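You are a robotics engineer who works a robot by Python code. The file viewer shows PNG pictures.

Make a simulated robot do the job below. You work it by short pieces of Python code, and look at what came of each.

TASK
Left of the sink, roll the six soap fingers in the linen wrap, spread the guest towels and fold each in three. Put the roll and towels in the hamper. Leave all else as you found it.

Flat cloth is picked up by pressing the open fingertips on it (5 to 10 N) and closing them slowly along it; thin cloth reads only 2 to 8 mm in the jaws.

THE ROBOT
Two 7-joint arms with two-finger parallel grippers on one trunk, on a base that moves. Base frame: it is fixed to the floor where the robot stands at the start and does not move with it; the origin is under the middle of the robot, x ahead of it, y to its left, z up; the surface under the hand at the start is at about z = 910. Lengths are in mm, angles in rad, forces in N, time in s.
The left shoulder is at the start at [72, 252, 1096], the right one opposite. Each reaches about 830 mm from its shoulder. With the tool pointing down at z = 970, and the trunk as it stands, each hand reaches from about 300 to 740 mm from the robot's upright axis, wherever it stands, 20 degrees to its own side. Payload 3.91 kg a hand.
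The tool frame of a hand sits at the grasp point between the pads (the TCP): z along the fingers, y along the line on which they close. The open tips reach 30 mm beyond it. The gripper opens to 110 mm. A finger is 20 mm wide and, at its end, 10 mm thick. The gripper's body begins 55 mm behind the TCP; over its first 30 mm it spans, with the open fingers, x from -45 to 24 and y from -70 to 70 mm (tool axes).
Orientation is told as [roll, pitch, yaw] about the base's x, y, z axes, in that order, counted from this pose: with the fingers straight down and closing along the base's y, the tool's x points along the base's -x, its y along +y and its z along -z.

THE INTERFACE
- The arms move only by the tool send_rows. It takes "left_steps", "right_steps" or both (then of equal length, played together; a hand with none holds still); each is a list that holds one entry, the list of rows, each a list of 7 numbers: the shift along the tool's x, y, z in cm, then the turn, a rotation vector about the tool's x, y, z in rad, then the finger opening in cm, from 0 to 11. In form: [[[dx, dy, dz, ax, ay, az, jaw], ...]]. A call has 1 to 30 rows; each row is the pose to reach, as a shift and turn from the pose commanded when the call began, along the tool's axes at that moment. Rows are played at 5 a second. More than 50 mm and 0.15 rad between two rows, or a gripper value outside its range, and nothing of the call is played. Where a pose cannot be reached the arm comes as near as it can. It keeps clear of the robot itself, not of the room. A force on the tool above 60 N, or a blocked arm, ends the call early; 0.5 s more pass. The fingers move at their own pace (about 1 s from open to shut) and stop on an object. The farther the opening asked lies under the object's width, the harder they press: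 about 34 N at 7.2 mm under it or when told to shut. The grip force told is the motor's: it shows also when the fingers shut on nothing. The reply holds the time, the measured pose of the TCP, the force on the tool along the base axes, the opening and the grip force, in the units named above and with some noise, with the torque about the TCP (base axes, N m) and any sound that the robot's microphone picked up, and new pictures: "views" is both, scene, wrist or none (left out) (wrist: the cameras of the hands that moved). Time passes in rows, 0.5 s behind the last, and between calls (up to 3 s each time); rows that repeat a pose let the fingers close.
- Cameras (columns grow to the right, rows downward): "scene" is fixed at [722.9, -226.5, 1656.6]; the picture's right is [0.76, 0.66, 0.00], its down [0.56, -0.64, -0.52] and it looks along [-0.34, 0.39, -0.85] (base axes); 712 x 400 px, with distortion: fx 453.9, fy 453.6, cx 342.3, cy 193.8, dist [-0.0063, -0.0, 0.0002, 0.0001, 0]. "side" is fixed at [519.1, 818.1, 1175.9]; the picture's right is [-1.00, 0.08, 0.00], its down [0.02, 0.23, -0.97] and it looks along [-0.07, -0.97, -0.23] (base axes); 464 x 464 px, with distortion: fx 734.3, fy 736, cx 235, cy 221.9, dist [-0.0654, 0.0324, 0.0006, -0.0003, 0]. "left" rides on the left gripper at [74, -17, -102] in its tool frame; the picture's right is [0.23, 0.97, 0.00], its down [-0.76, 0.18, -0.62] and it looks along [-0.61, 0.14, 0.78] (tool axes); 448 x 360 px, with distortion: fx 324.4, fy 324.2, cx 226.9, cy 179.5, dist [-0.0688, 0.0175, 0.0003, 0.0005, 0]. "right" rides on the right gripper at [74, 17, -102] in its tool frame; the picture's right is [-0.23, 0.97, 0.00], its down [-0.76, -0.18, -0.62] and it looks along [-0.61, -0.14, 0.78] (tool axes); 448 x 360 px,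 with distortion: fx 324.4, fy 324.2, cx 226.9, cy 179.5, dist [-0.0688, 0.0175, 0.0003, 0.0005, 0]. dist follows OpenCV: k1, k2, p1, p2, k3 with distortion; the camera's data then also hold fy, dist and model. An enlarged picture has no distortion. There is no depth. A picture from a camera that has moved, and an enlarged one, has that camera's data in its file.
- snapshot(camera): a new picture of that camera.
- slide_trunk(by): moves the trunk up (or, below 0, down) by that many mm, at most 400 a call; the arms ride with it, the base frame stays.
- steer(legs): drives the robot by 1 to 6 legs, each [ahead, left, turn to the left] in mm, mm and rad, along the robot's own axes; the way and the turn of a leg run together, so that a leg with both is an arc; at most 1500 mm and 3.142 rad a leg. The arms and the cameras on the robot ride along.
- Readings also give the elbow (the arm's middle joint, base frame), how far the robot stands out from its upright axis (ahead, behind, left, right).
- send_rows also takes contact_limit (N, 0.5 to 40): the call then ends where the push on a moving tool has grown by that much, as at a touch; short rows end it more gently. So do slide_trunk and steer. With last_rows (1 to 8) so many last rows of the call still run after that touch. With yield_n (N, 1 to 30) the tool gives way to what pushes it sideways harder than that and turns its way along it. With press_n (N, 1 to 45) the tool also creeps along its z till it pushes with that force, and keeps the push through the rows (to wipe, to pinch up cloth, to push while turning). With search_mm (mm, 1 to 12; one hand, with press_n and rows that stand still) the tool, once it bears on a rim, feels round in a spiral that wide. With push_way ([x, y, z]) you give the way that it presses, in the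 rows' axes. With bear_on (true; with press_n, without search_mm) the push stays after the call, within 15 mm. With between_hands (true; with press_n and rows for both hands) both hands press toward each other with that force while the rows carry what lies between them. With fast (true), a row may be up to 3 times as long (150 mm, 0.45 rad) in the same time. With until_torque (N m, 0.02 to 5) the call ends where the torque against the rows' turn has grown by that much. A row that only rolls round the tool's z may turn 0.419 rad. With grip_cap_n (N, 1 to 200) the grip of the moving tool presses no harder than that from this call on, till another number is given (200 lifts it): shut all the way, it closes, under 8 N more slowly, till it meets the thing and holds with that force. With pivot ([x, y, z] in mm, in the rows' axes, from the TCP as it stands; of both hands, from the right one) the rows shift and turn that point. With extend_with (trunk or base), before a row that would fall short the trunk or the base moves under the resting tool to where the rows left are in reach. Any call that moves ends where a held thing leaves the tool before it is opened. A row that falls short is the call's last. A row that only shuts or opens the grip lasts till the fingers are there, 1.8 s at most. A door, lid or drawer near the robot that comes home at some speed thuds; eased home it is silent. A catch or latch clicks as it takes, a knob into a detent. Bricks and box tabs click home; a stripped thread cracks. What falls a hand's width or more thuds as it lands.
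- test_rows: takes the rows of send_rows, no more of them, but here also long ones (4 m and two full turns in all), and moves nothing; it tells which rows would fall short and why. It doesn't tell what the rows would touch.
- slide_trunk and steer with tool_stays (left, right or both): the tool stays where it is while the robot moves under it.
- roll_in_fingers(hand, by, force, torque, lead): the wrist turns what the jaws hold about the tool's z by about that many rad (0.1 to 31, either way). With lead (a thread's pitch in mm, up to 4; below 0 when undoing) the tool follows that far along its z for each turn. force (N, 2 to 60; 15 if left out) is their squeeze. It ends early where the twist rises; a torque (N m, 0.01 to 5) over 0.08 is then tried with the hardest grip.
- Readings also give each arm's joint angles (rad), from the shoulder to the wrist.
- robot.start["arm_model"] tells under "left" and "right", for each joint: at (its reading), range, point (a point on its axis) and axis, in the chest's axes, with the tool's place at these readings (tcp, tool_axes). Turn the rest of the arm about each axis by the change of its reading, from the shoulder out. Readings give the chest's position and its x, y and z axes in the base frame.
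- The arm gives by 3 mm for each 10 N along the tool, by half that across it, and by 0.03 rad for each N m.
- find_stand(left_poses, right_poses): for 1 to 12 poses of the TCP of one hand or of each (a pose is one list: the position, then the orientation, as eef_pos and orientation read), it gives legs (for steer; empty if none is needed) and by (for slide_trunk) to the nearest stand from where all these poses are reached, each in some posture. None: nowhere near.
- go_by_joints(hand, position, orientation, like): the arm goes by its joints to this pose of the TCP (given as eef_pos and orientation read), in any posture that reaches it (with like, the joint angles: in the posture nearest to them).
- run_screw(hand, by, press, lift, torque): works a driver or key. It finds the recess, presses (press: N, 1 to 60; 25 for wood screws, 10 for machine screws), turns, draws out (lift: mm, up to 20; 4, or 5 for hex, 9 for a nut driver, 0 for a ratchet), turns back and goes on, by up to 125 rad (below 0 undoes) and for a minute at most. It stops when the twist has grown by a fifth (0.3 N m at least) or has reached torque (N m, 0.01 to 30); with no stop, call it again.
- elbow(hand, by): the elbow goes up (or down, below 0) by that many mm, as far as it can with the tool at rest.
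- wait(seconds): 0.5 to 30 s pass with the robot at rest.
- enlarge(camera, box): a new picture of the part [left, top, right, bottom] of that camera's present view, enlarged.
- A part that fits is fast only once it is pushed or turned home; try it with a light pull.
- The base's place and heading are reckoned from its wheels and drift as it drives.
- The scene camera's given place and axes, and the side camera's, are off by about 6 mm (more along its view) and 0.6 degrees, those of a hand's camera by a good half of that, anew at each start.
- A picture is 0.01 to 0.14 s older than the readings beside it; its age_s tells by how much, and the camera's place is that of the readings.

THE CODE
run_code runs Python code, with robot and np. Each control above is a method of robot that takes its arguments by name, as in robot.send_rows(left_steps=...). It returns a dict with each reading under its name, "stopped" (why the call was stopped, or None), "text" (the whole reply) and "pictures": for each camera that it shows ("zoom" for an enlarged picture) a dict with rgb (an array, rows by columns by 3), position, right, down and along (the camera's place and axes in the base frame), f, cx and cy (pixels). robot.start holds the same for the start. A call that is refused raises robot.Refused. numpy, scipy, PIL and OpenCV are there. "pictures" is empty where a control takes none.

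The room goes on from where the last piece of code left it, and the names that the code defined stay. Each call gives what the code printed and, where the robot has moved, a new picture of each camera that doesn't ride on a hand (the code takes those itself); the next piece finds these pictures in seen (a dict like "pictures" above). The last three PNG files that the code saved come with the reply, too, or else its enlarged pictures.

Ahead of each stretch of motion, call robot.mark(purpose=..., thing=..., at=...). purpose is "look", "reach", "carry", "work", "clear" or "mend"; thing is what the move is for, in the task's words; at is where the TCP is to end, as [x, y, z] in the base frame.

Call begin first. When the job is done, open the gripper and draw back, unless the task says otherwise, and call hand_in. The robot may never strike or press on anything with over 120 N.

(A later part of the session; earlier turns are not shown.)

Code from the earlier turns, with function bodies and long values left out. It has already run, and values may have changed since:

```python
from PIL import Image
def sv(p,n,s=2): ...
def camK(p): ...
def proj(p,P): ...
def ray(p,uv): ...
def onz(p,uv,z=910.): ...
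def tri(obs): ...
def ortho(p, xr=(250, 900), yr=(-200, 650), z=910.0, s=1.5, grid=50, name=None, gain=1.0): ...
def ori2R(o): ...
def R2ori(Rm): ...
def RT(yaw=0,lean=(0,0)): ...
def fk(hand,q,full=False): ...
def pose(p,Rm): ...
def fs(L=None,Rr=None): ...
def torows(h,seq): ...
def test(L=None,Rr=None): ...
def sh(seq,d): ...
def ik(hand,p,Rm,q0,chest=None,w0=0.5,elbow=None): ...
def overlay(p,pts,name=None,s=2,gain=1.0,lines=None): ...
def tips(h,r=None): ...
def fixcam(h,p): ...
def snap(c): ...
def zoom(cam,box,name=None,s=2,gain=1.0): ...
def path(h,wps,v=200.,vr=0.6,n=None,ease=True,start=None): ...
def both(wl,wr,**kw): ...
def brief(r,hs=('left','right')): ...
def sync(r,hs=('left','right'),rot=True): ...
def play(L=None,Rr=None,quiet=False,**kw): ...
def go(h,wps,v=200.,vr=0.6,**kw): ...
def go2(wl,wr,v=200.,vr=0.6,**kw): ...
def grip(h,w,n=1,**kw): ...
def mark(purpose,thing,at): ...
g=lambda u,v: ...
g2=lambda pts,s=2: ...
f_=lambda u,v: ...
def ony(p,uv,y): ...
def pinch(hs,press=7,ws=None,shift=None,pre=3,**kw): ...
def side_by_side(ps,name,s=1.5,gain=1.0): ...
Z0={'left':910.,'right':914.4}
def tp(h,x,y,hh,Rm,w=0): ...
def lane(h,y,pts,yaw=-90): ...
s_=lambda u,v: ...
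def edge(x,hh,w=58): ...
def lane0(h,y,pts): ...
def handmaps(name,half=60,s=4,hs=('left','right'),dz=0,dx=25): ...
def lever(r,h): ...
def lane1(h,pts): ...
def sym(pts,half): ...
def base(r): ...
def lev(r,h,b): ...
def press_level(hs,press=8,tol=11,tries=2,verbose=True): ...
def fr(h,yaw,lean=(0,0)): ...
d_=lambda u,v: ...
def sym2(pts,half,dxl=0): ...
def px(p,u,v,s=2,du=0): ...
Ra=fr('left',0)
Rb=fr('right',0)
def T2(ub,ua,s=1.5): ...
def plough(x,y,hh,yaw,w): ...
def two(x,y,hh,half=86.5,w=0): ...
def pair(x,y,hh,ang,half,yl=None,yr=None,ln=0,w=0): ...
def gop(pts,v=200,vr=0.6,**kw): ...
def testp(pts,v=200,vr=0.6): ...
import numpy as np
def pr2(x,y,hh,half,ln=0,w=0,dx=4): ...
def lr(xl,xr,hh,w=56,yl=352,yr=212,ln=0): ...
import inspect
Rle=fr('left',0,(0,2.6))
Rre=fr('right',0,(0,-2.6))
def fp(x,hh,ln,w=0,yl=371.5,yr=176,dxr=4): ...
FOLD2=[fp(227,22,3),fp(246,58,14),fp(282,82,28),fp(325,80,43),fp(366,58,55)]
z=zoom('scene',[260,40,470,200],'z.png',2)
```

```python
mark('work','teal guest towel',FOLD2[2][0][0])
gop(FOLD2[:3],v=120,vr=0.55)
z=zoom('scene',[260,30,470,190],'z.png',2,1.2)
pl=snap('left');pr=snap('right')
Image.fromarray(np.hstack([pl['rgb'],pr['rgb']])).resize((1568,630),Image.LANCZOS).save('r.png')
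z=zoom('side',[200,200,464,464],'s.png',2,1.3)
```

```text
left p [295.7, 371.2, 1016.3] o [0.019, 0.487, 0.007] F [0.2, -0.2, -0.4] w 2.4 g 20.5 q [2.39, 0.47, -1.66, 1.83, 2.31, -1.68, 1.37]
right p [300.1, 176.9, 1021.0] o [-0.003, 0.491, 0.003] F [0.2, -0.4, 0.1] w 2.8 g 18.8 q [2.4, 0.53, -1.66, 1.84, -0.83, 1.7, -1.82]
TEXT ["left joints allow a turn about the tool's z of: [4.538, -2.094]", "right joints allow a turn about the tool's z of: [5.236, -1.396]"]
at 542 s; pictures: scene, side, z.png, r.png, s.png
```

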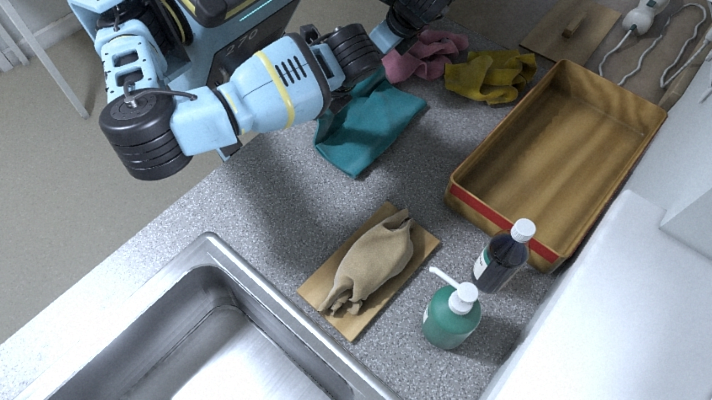

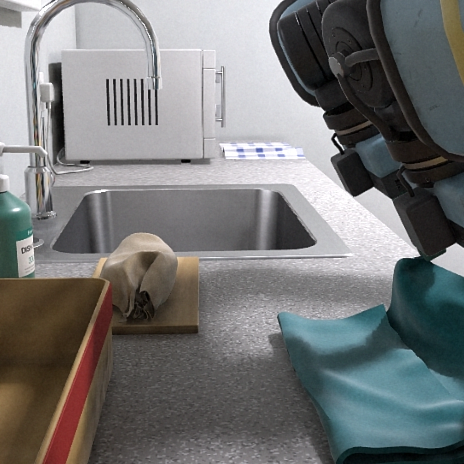

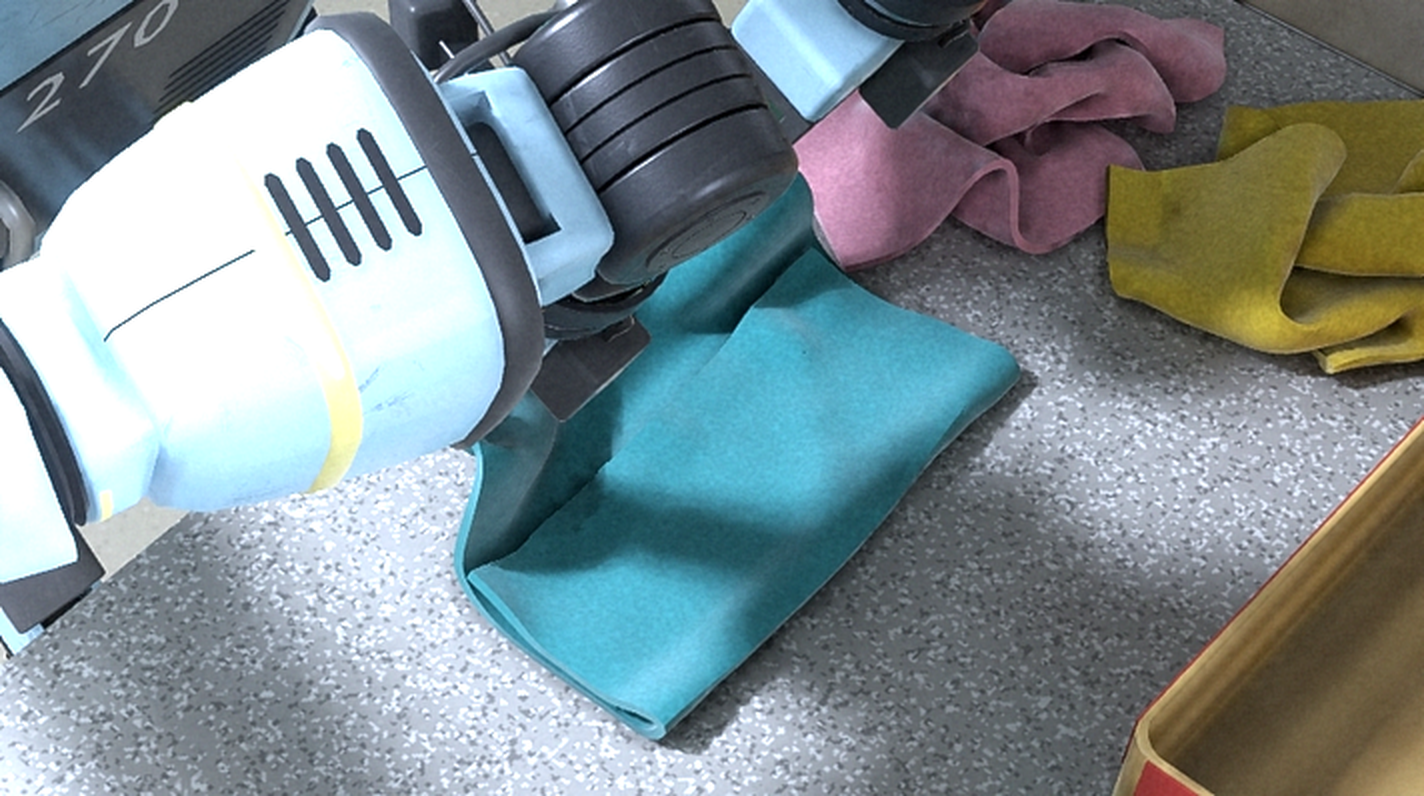

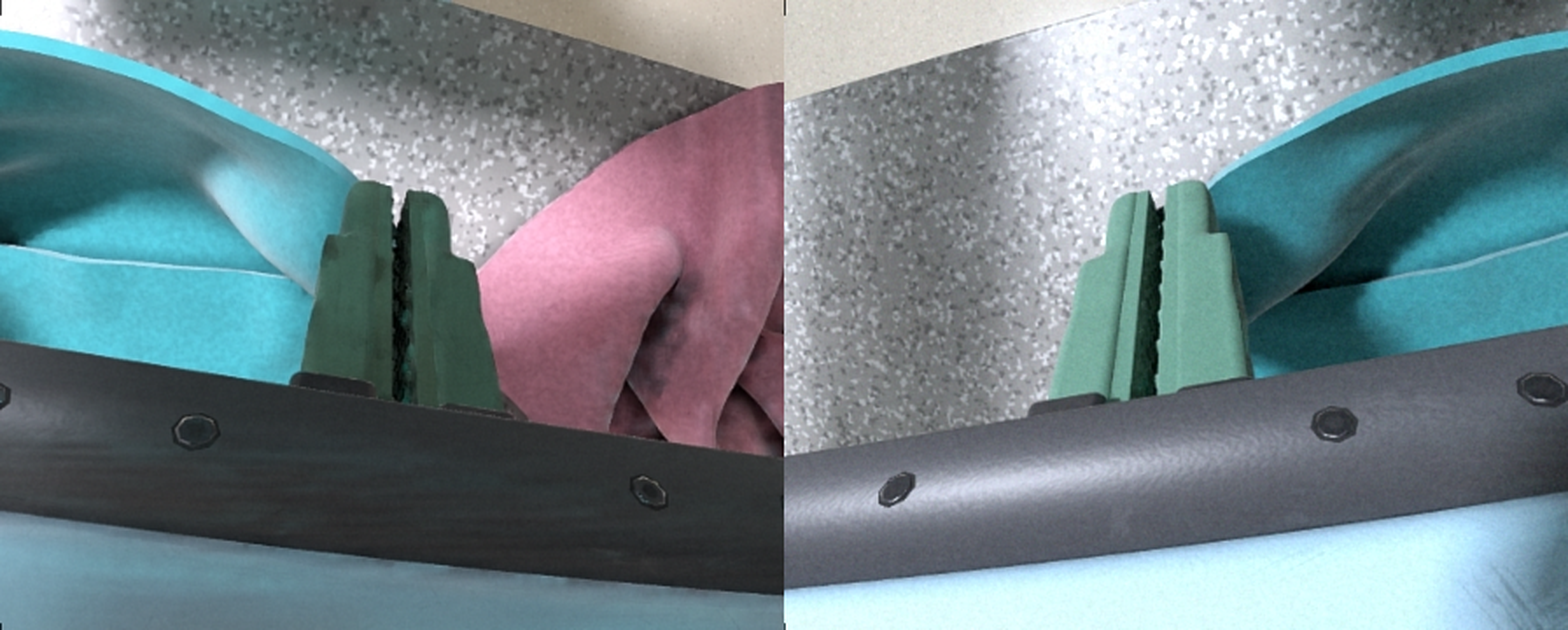

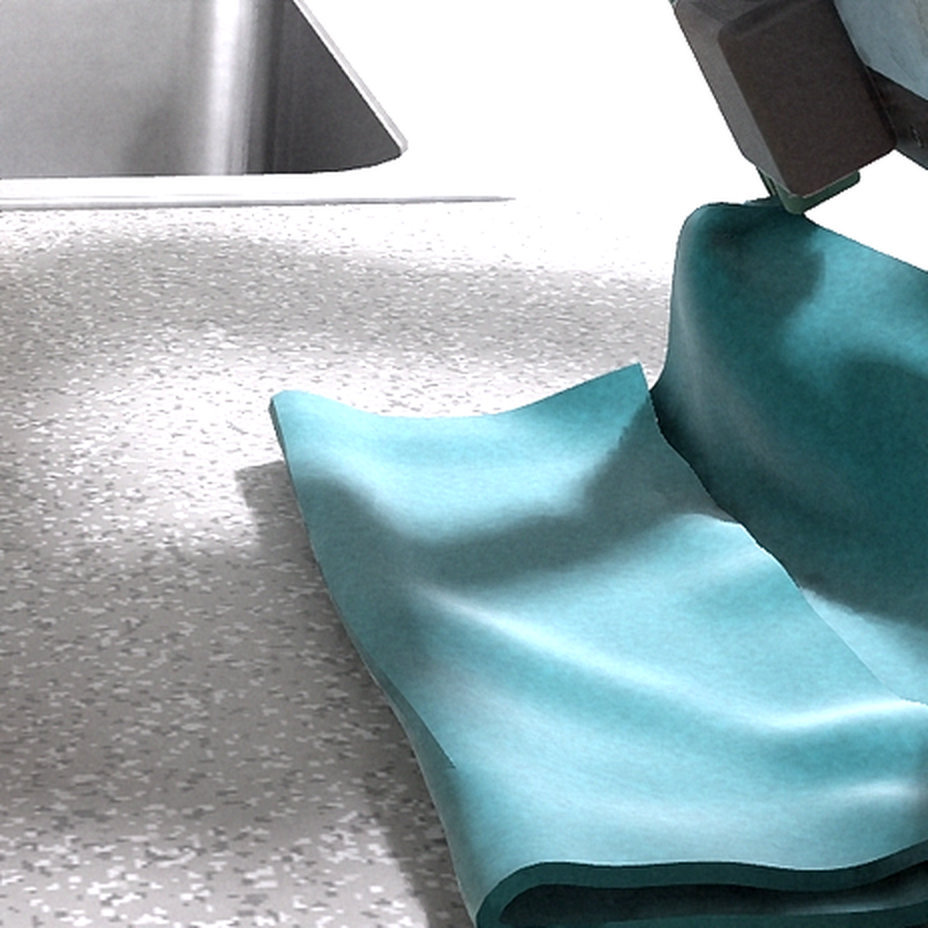

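```python
P_=[fp(305,80,36,yl=381,yr=167),fp(335,72,46,yl=385,yr=163)]
mark('work','teal guest towel',P_[-1][0][0])
gop(P_,v=90,vr=0.5)
z=zoom('scene',[260,30,470,190],'z.png',2,1.2)
pl=snap('left');pr=snap('right')
Image.fromarray(np.hstack([pl['rgb'],pr['rgb']])).resize((1568,630),Image.LANCZOS).save('r.png')
z=zoom('side',[200,200,464,464],'s.png',2,1.3)
```

```text
left p [356.3, 384.1, 999.6] o [0.025, 0.805, 0.014] F [0.2, -1.6, -0.3] w 2.4 g 20.8 q [2.25, 0.36, -1.71, 1.4, 2.44, -1.93, 1.14]
right p [360.9, 163.8, 1004.8] o [-0.005, 0.803, -0.007] F [-0.2, 0.9, 0.4] w 2.8 g 19.1 q [2.28, 0.41, -1.74, 1.4, -0.69, 1.94, -2.05]
TEXT ["left joints allow a turn about the tool's z of: [4.189, -2.269]", "right joints allow a turn about the tool's z of: [5.585, -1.047]"]
at 544 s; pictures: scene, side, z.png, r.png, s.png
```

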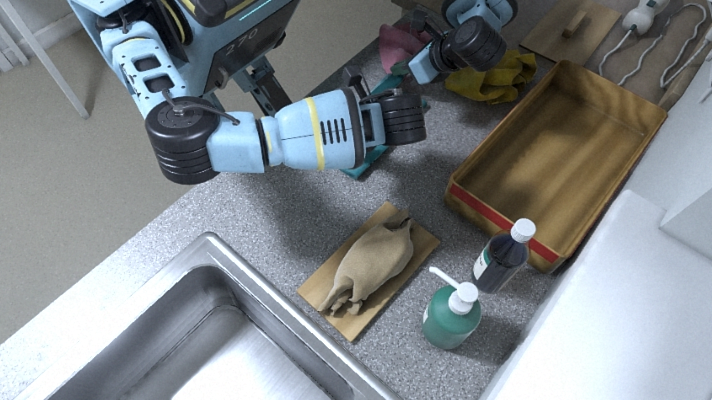

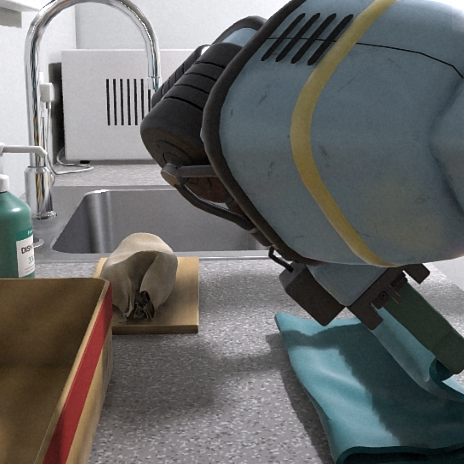

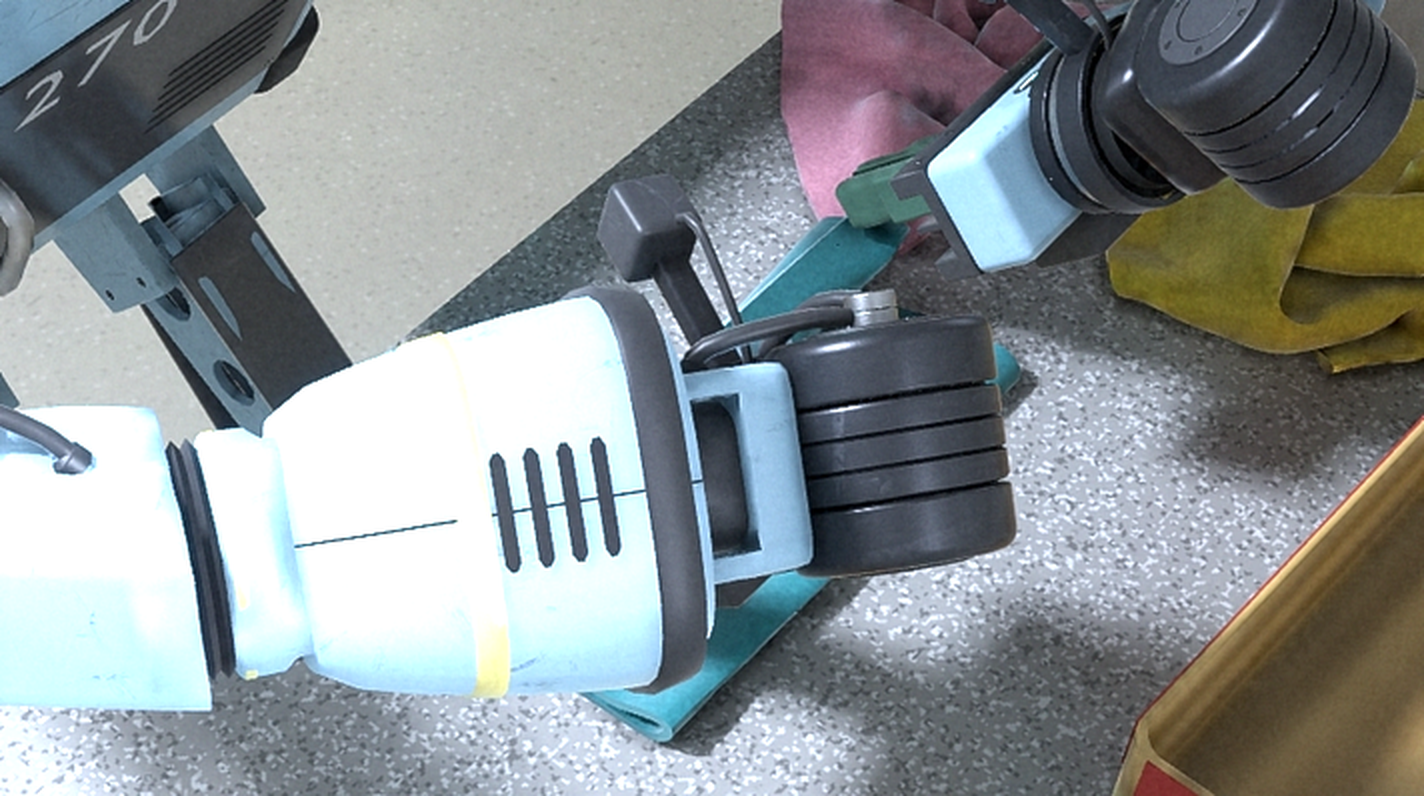

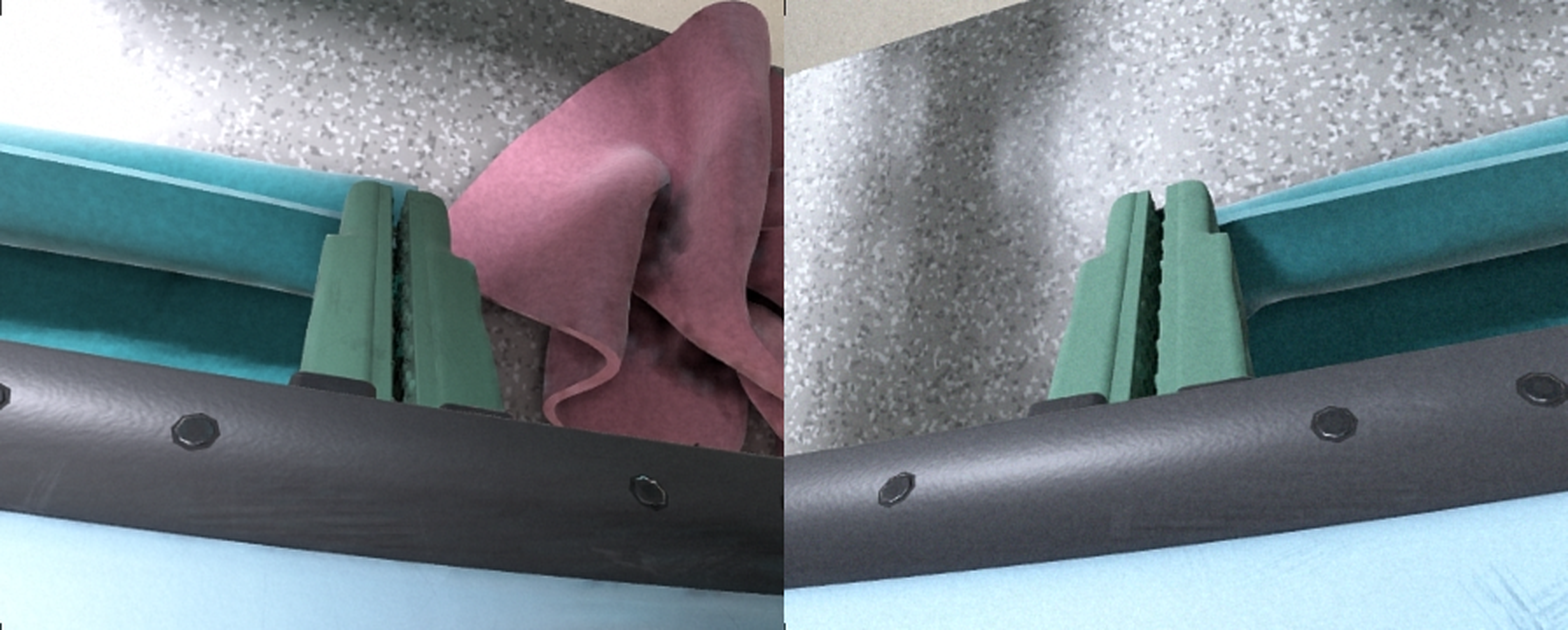

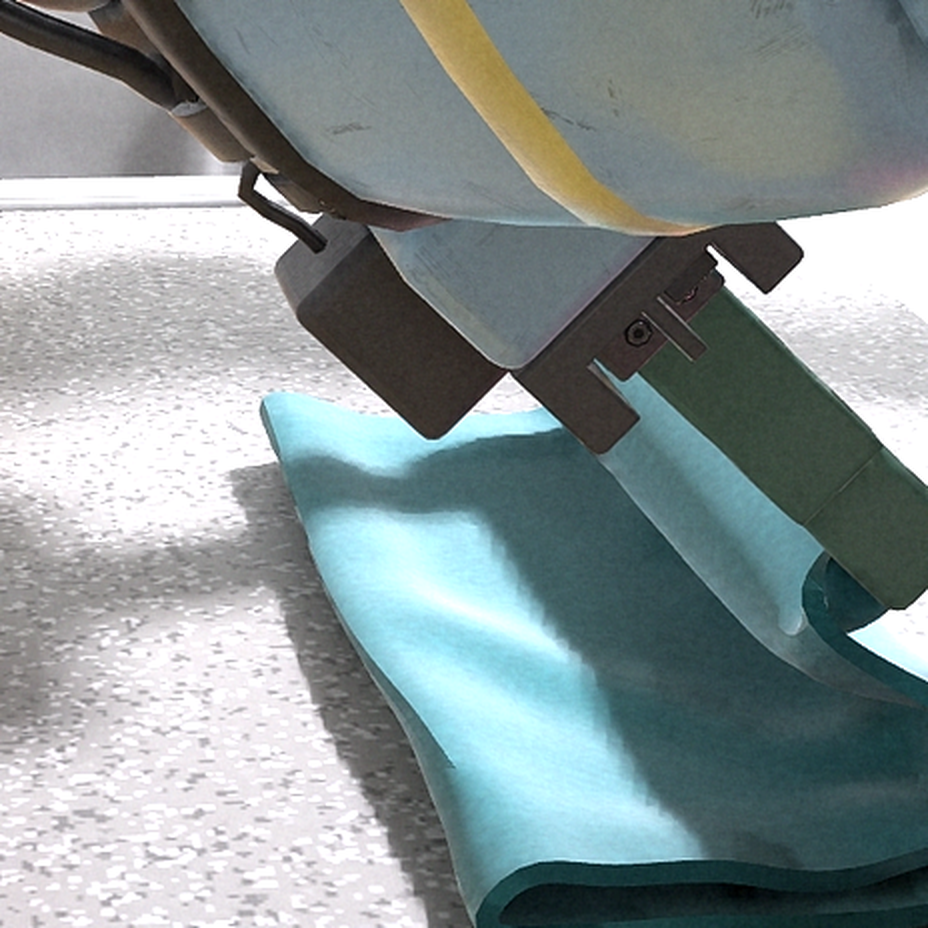

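```python
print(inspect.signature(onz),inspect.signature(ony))
s=3.5
for nm,p,pts in (('left',pl,[(10,125),(200,157),(340,178)]),('right',pr,[(1560-784,120),(1400-784,165),(1250-784,205)])):
    for u,v in pts:
        print(nm,[np.round(onz(p,(u/1.75,v/1.75),Z0[nm]+hh),1) for hh in (10,20)])
for u,v in ((803,590),(830,650),(925,700),(890,610),(478,915),(820,552)):
    print(u,v,np.round(ony(z,(u/2,v/2),398),1))
```

```text
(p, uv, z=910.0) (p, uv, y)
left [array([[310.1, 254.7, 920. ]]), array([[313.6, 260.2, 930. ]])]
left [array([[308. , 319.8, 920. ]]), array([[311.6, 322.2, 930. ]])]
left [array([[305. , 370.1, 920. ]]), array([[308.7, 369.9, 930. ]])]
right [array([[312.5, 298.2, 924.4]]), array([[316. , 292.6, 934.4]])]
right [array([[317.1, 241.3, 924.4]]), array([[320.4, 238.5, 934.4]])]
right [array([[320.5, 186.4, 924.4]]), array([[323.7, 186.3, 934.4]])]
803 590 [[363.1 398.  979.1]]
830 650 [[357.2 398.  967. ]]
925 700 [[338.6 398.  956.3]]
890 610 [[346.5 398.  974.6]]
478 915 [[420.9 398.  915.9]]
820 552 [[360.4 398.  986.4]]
at 544 s; pictures: none, as the robot has not moved
```

```python
P_=[fp(358,55,54,yl=384.5,yr=163.5)]
mark('work','teal guest towel',P_[-1][0][0])
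gop(P_,v=70,vr=0.5,quiet=True)
Q_=[fp(362,56,54,w=26,yl=394,yr=154),fp(375,90,38,w=44,yl=398,yr=150),fp(368,110,15,w=50,yl=398,yr=150)]
mark('clear','teal guest towel',Q_[-1][0][0])
gop(Q_,v=120,vr=0.6)
z=zoom('scene',[260,40,470,200],'z.png',2,1.2)
pl=snap('left');pr=snap('right')
Image.fromarray(np.hstack([pl['rgb'],pr['rgb']])).resize((1568,630),Image.LANCZOS).save('r.png')
z=zoom('side',[200,200,464,464],'s.png',2,1.3)
```

```text
left p [375.5, 397.1, 1046.7] o [0.019, 0.257, 0.005] F [-0.1, -0.1, -0.3] w 50.4 g 0.1 q [2.61, 0.46, -1.86, 1.66, 2.24, -1.63, 1.12]
right p [380.4, 151.6, 1050.8] o [-0.009, 0.262, -0.005] F [0.5, -0.3, 0.0] w 50.4 g 0.0 q [2.68, 0.49, -1.95, 1.65, -0.85, 1.6, -2.11]
TEXT ["left joints allow a turn about the tool's z of: [4.189, -2.094]", "right joints allow a turn about the tool's z of: [5.236, -1.047]"]
at 547 s; pictures: scene, side, z.png, r.png, s.png
```

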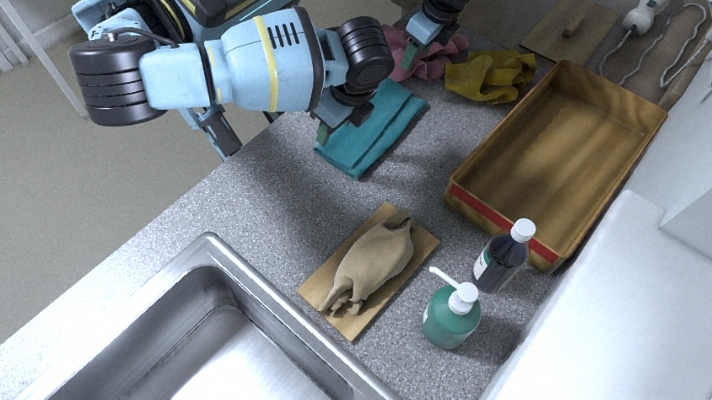

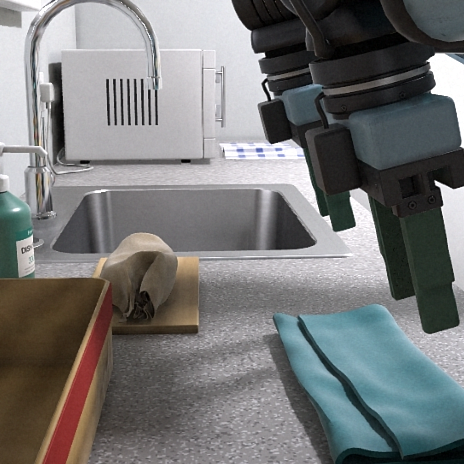

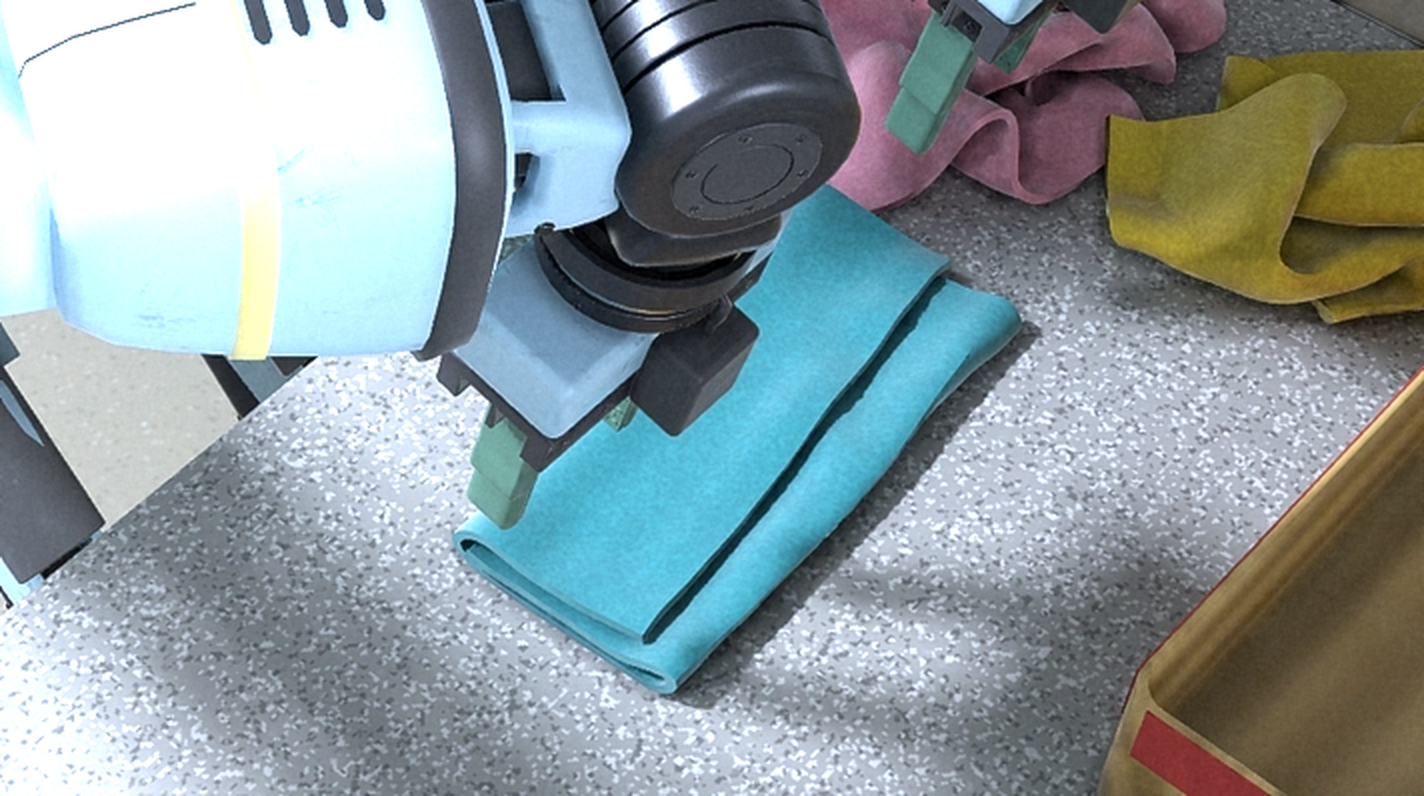

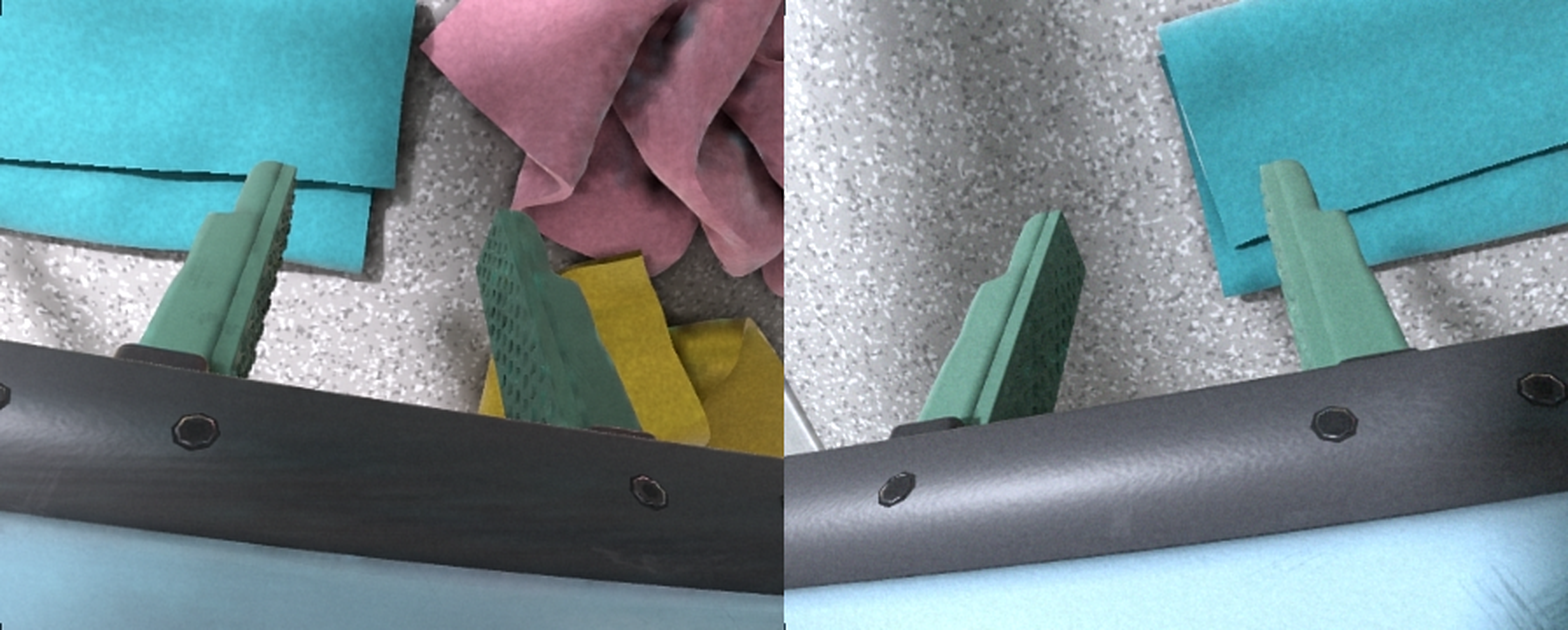

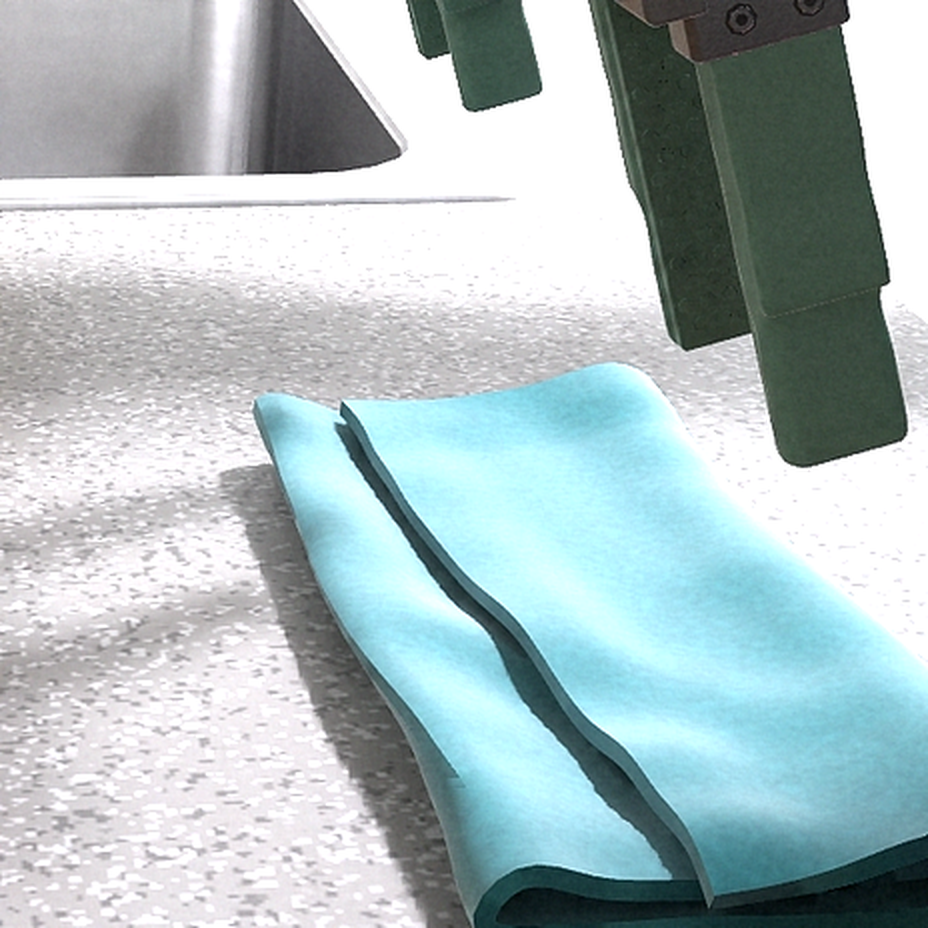

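```python
a=ortho(pl,xr=(270,450),yr=(250,450),z=Z0['left']+12,s=3.5,grid=20)
b=ortho(pr,xr=(270,450),yr=(110,310),z=Z0['right']+12,s=3.5,grid=20)
W=Image.new('RGB',(a.width+b.width,a.height)); W.paste(a,(0,0)); W.paste(b,(a.width,0)); W.save('hm.png')
z2=zoom('scene',[350,0,570,130],'z.png',2,1.5)
p=snap('scene'); ortho(p,xr=(170,830),yr=(-140,760),z=914,s=1.5,grid=50,name='o.png',gain=1.3)
```

```text
at 547 s; pictures: hm.png, z.png, o.png
```

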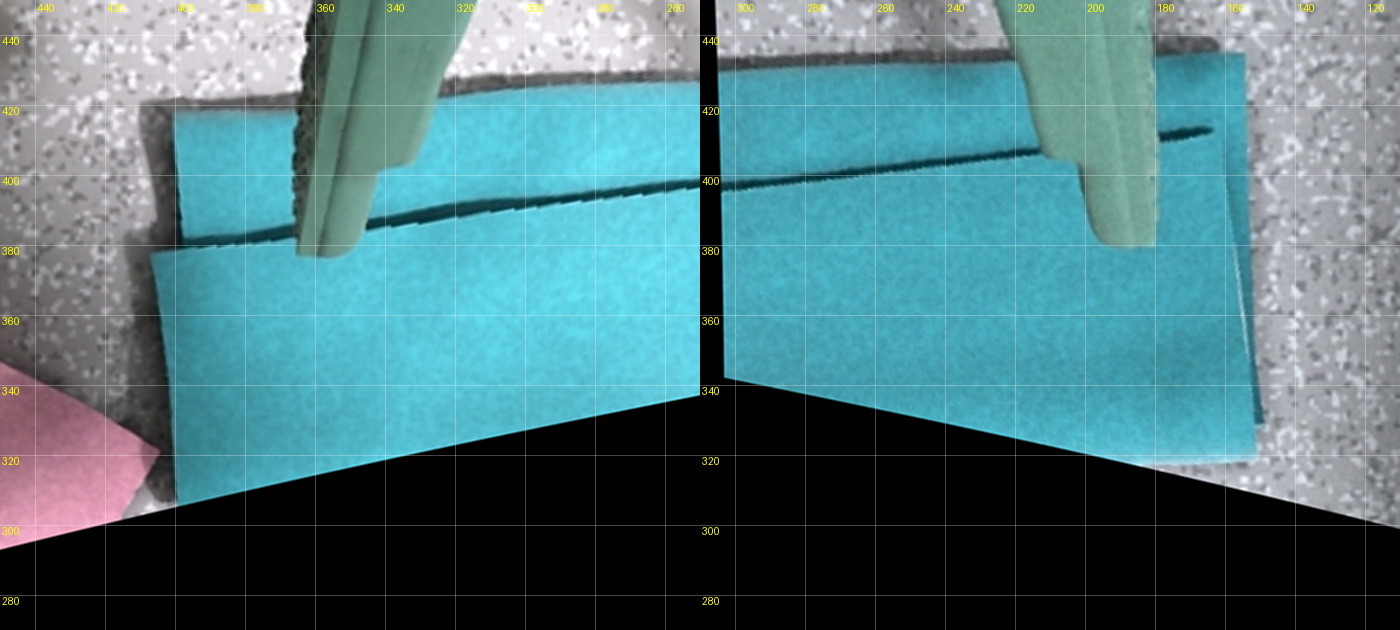

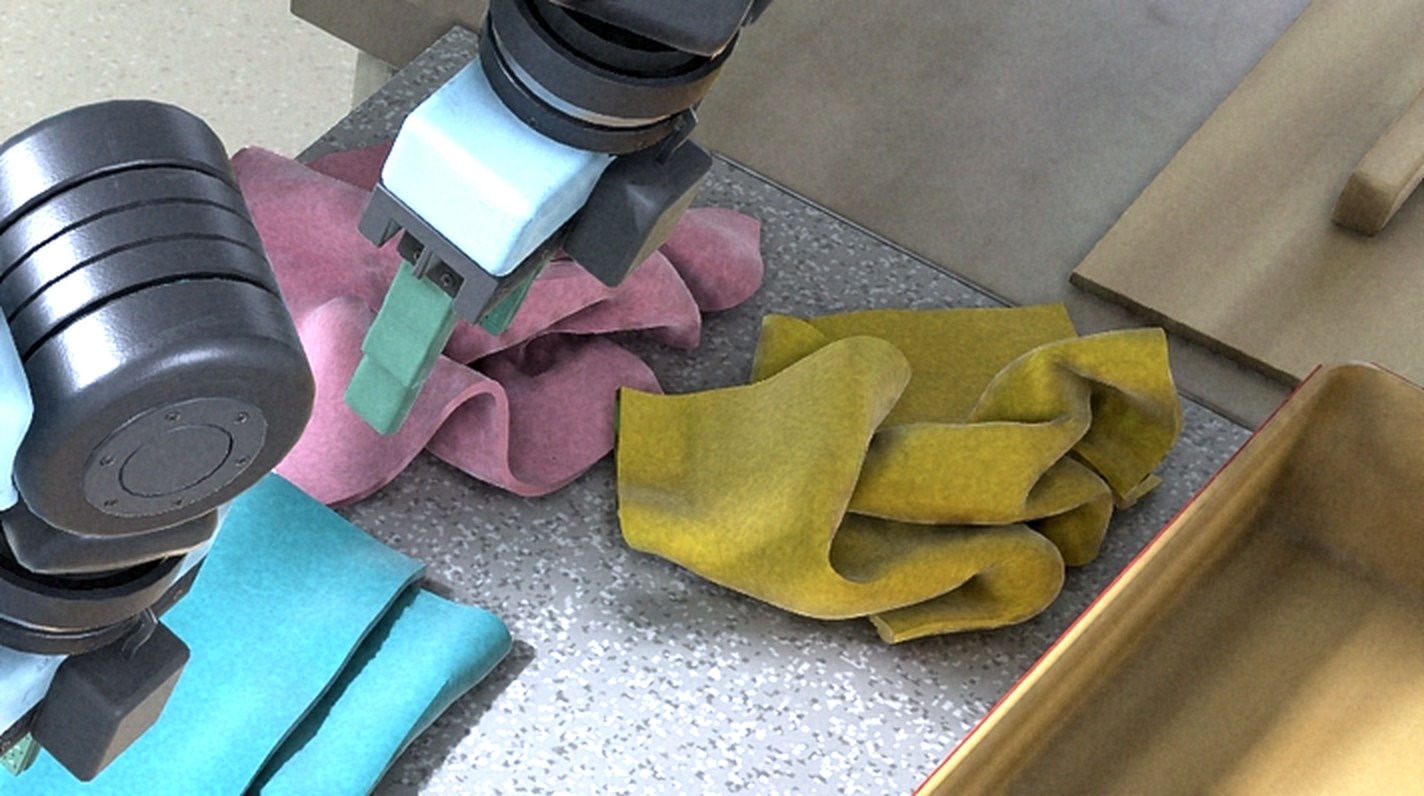

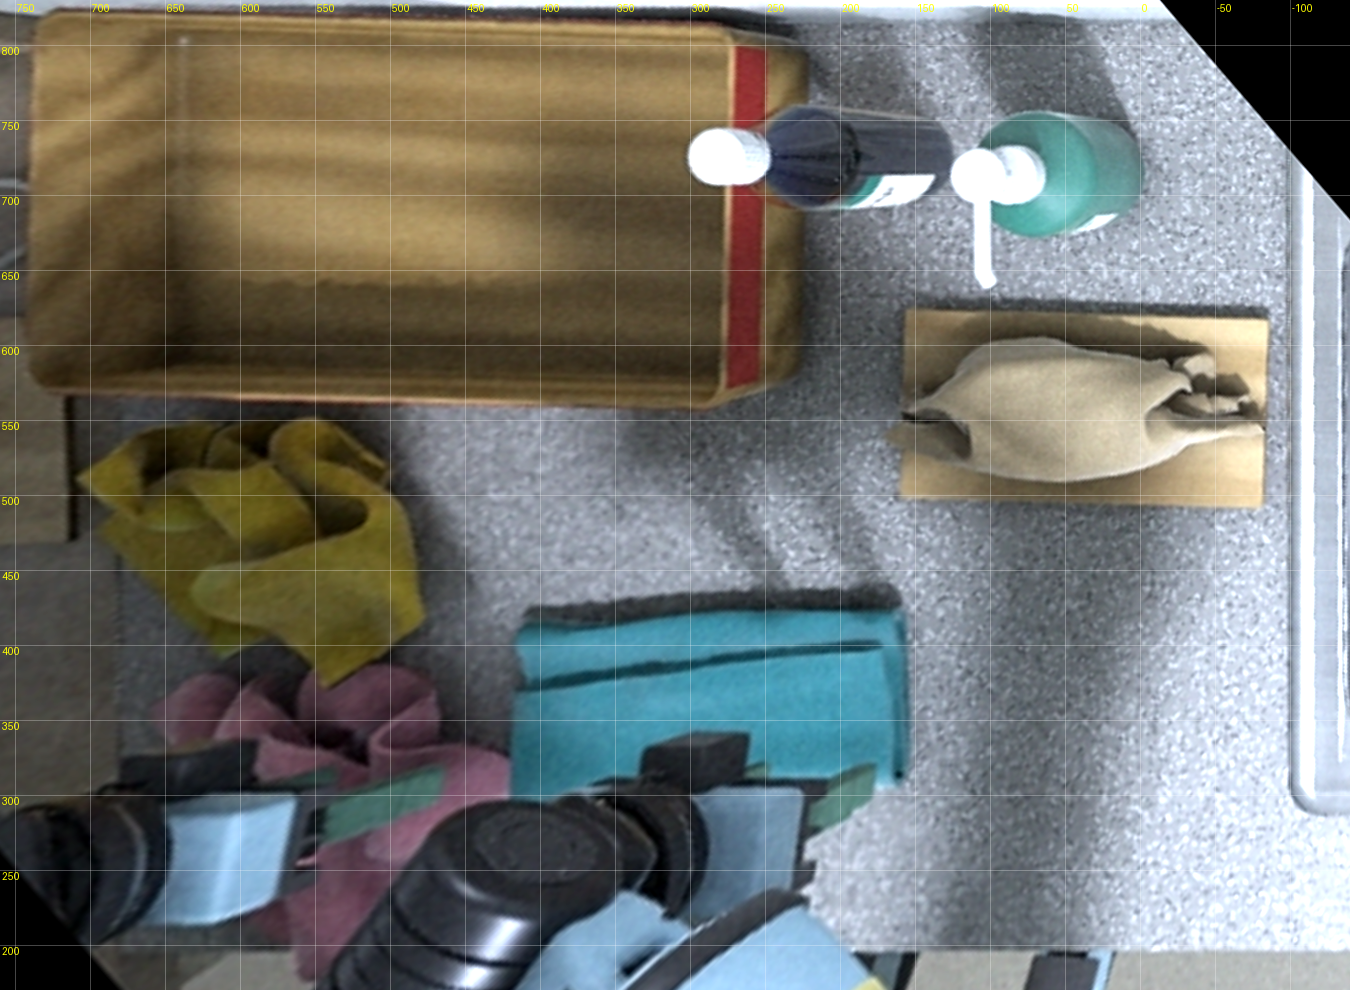

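```python
Rr6=fr('right',4,(0,-6))
mark('reach','teal guest towel',tp('right',372,175,5,Rr6)[0])
go2([tp('left',350,440,150,Ra,44),tp('left',325,500,175,Ra,40)],[tp('right',373,170,60,Rr6,56),tp('right',372,175,22,Rr6,56)],v=150)
o=handmaps('hm.png',half=70,s=5,hs=('right',),dx=0,dz=6)
pl=snap('left'); Image.fromarray(np.clip(pl['rgb']*1.3,0,255).astype(np.uint8)).resize((1120,900),Image.LANCZOS).save('l.png')
print(tips('right'))
```

```text
left p [324.5, 499.4, 1113.3] o [0.019, 0.0, 0.002] F [0.1, 0.1, -0.5] w 40.4 g 0.1 q [2.75, 0.84, -1.7, 2.0, 2.11, -1.74, 1.18]
right p [371.8, 172.7, 963.5] o [0.097, -0.007, 0.07] F [0.4, -0.4, 0.0] w 54.5 g 0.0 q [2.61, 0.56, -2.01, 1.96, -1.18, 1.19, -1.97]
TEXT ["left joints allow a turn about the tool's z of: [4.189, -1.92]", "right joints allow a turn about the tool's z of: [5.236, -1.047]"]
[[359.91 201.97 936.21]
 [363.75 147.86 930.93]
 [379.87 203.37 936.35]
 [383.7  149.26 931.07]]
at 548 s; pictures: scene, side, hm.png, l.png
```

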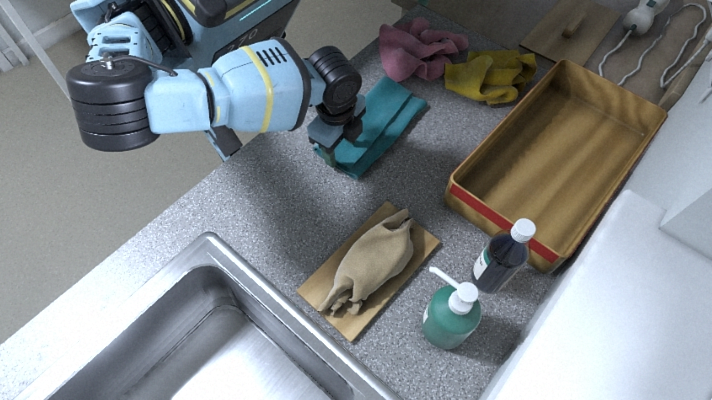

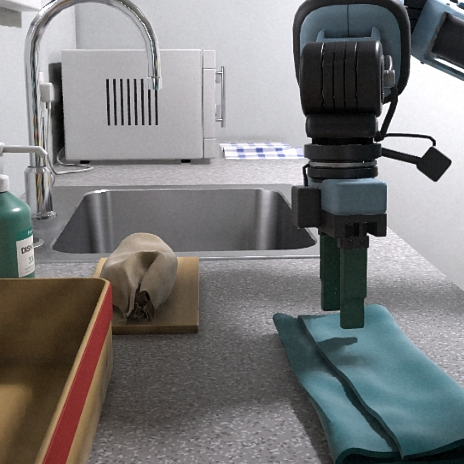

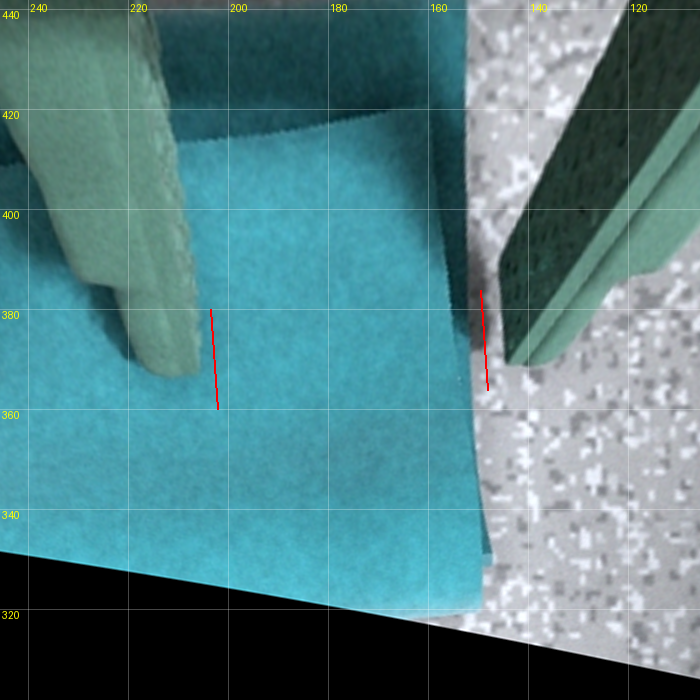

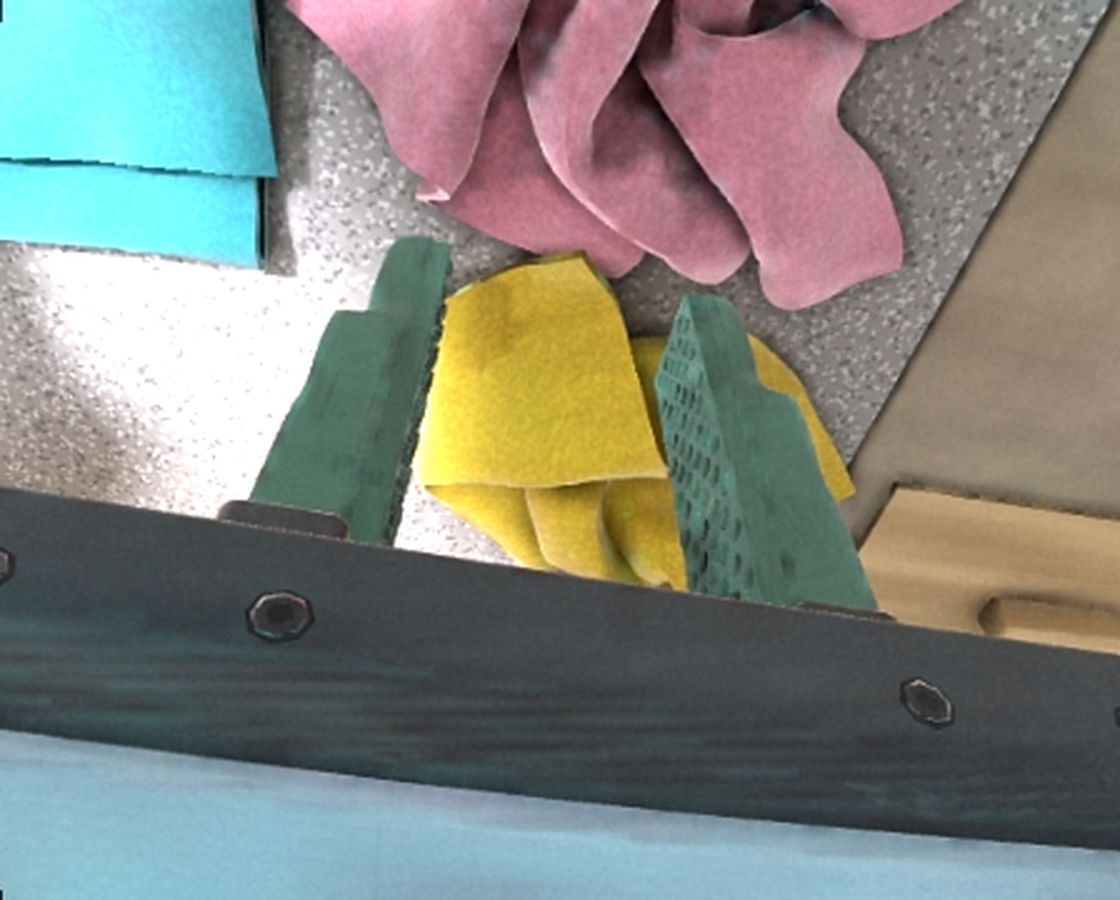

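```python
go('right',[tp('right',372,174,6.5,Rr6,56)],v=70)
r=pinch(['right'],press=6,cap=20,shift={'right':(-1.5,21,0)})
pr=snap('right'); Image.fromarray(np.clip(pr['rgb']*1.2,0,255).astype(np.uint8)).resize((896,720),Image.LANCZOS).save('r.png')
z=zoom('scene',[290,90,410,190],'z.png',2,1.3)
z=zoom('side',[250,260,420,400],'s.png',2,1.3)
```

```text
right p [372.9, 172.2, 950.3] o [0.099, -0.007, 0.068] F [0.5, -0.6, 3.2] w 54.5 g 0.8 q [2.58, 0.56, -2.02, 1.96, -1.21, 1.17, -1.96]
TEXT ["right joints allow a turn about the tool's z of: [5.236, -1.047]"]
right p [371.2, 191.7, 952.7] o [0.098, -0.012, 0.071] F [1.3, -2.0, 5.2] w 10.6 g 17.4 q [2.57, 0.5, -2.0, 1.95, -1.21, 1.17, -1.92]
TEXT ["right joints allow a turn about the tool's z of: [5.236, -1.047]"]
at 553 s; pictures: scene, side, r.png, z.png, s.png
```

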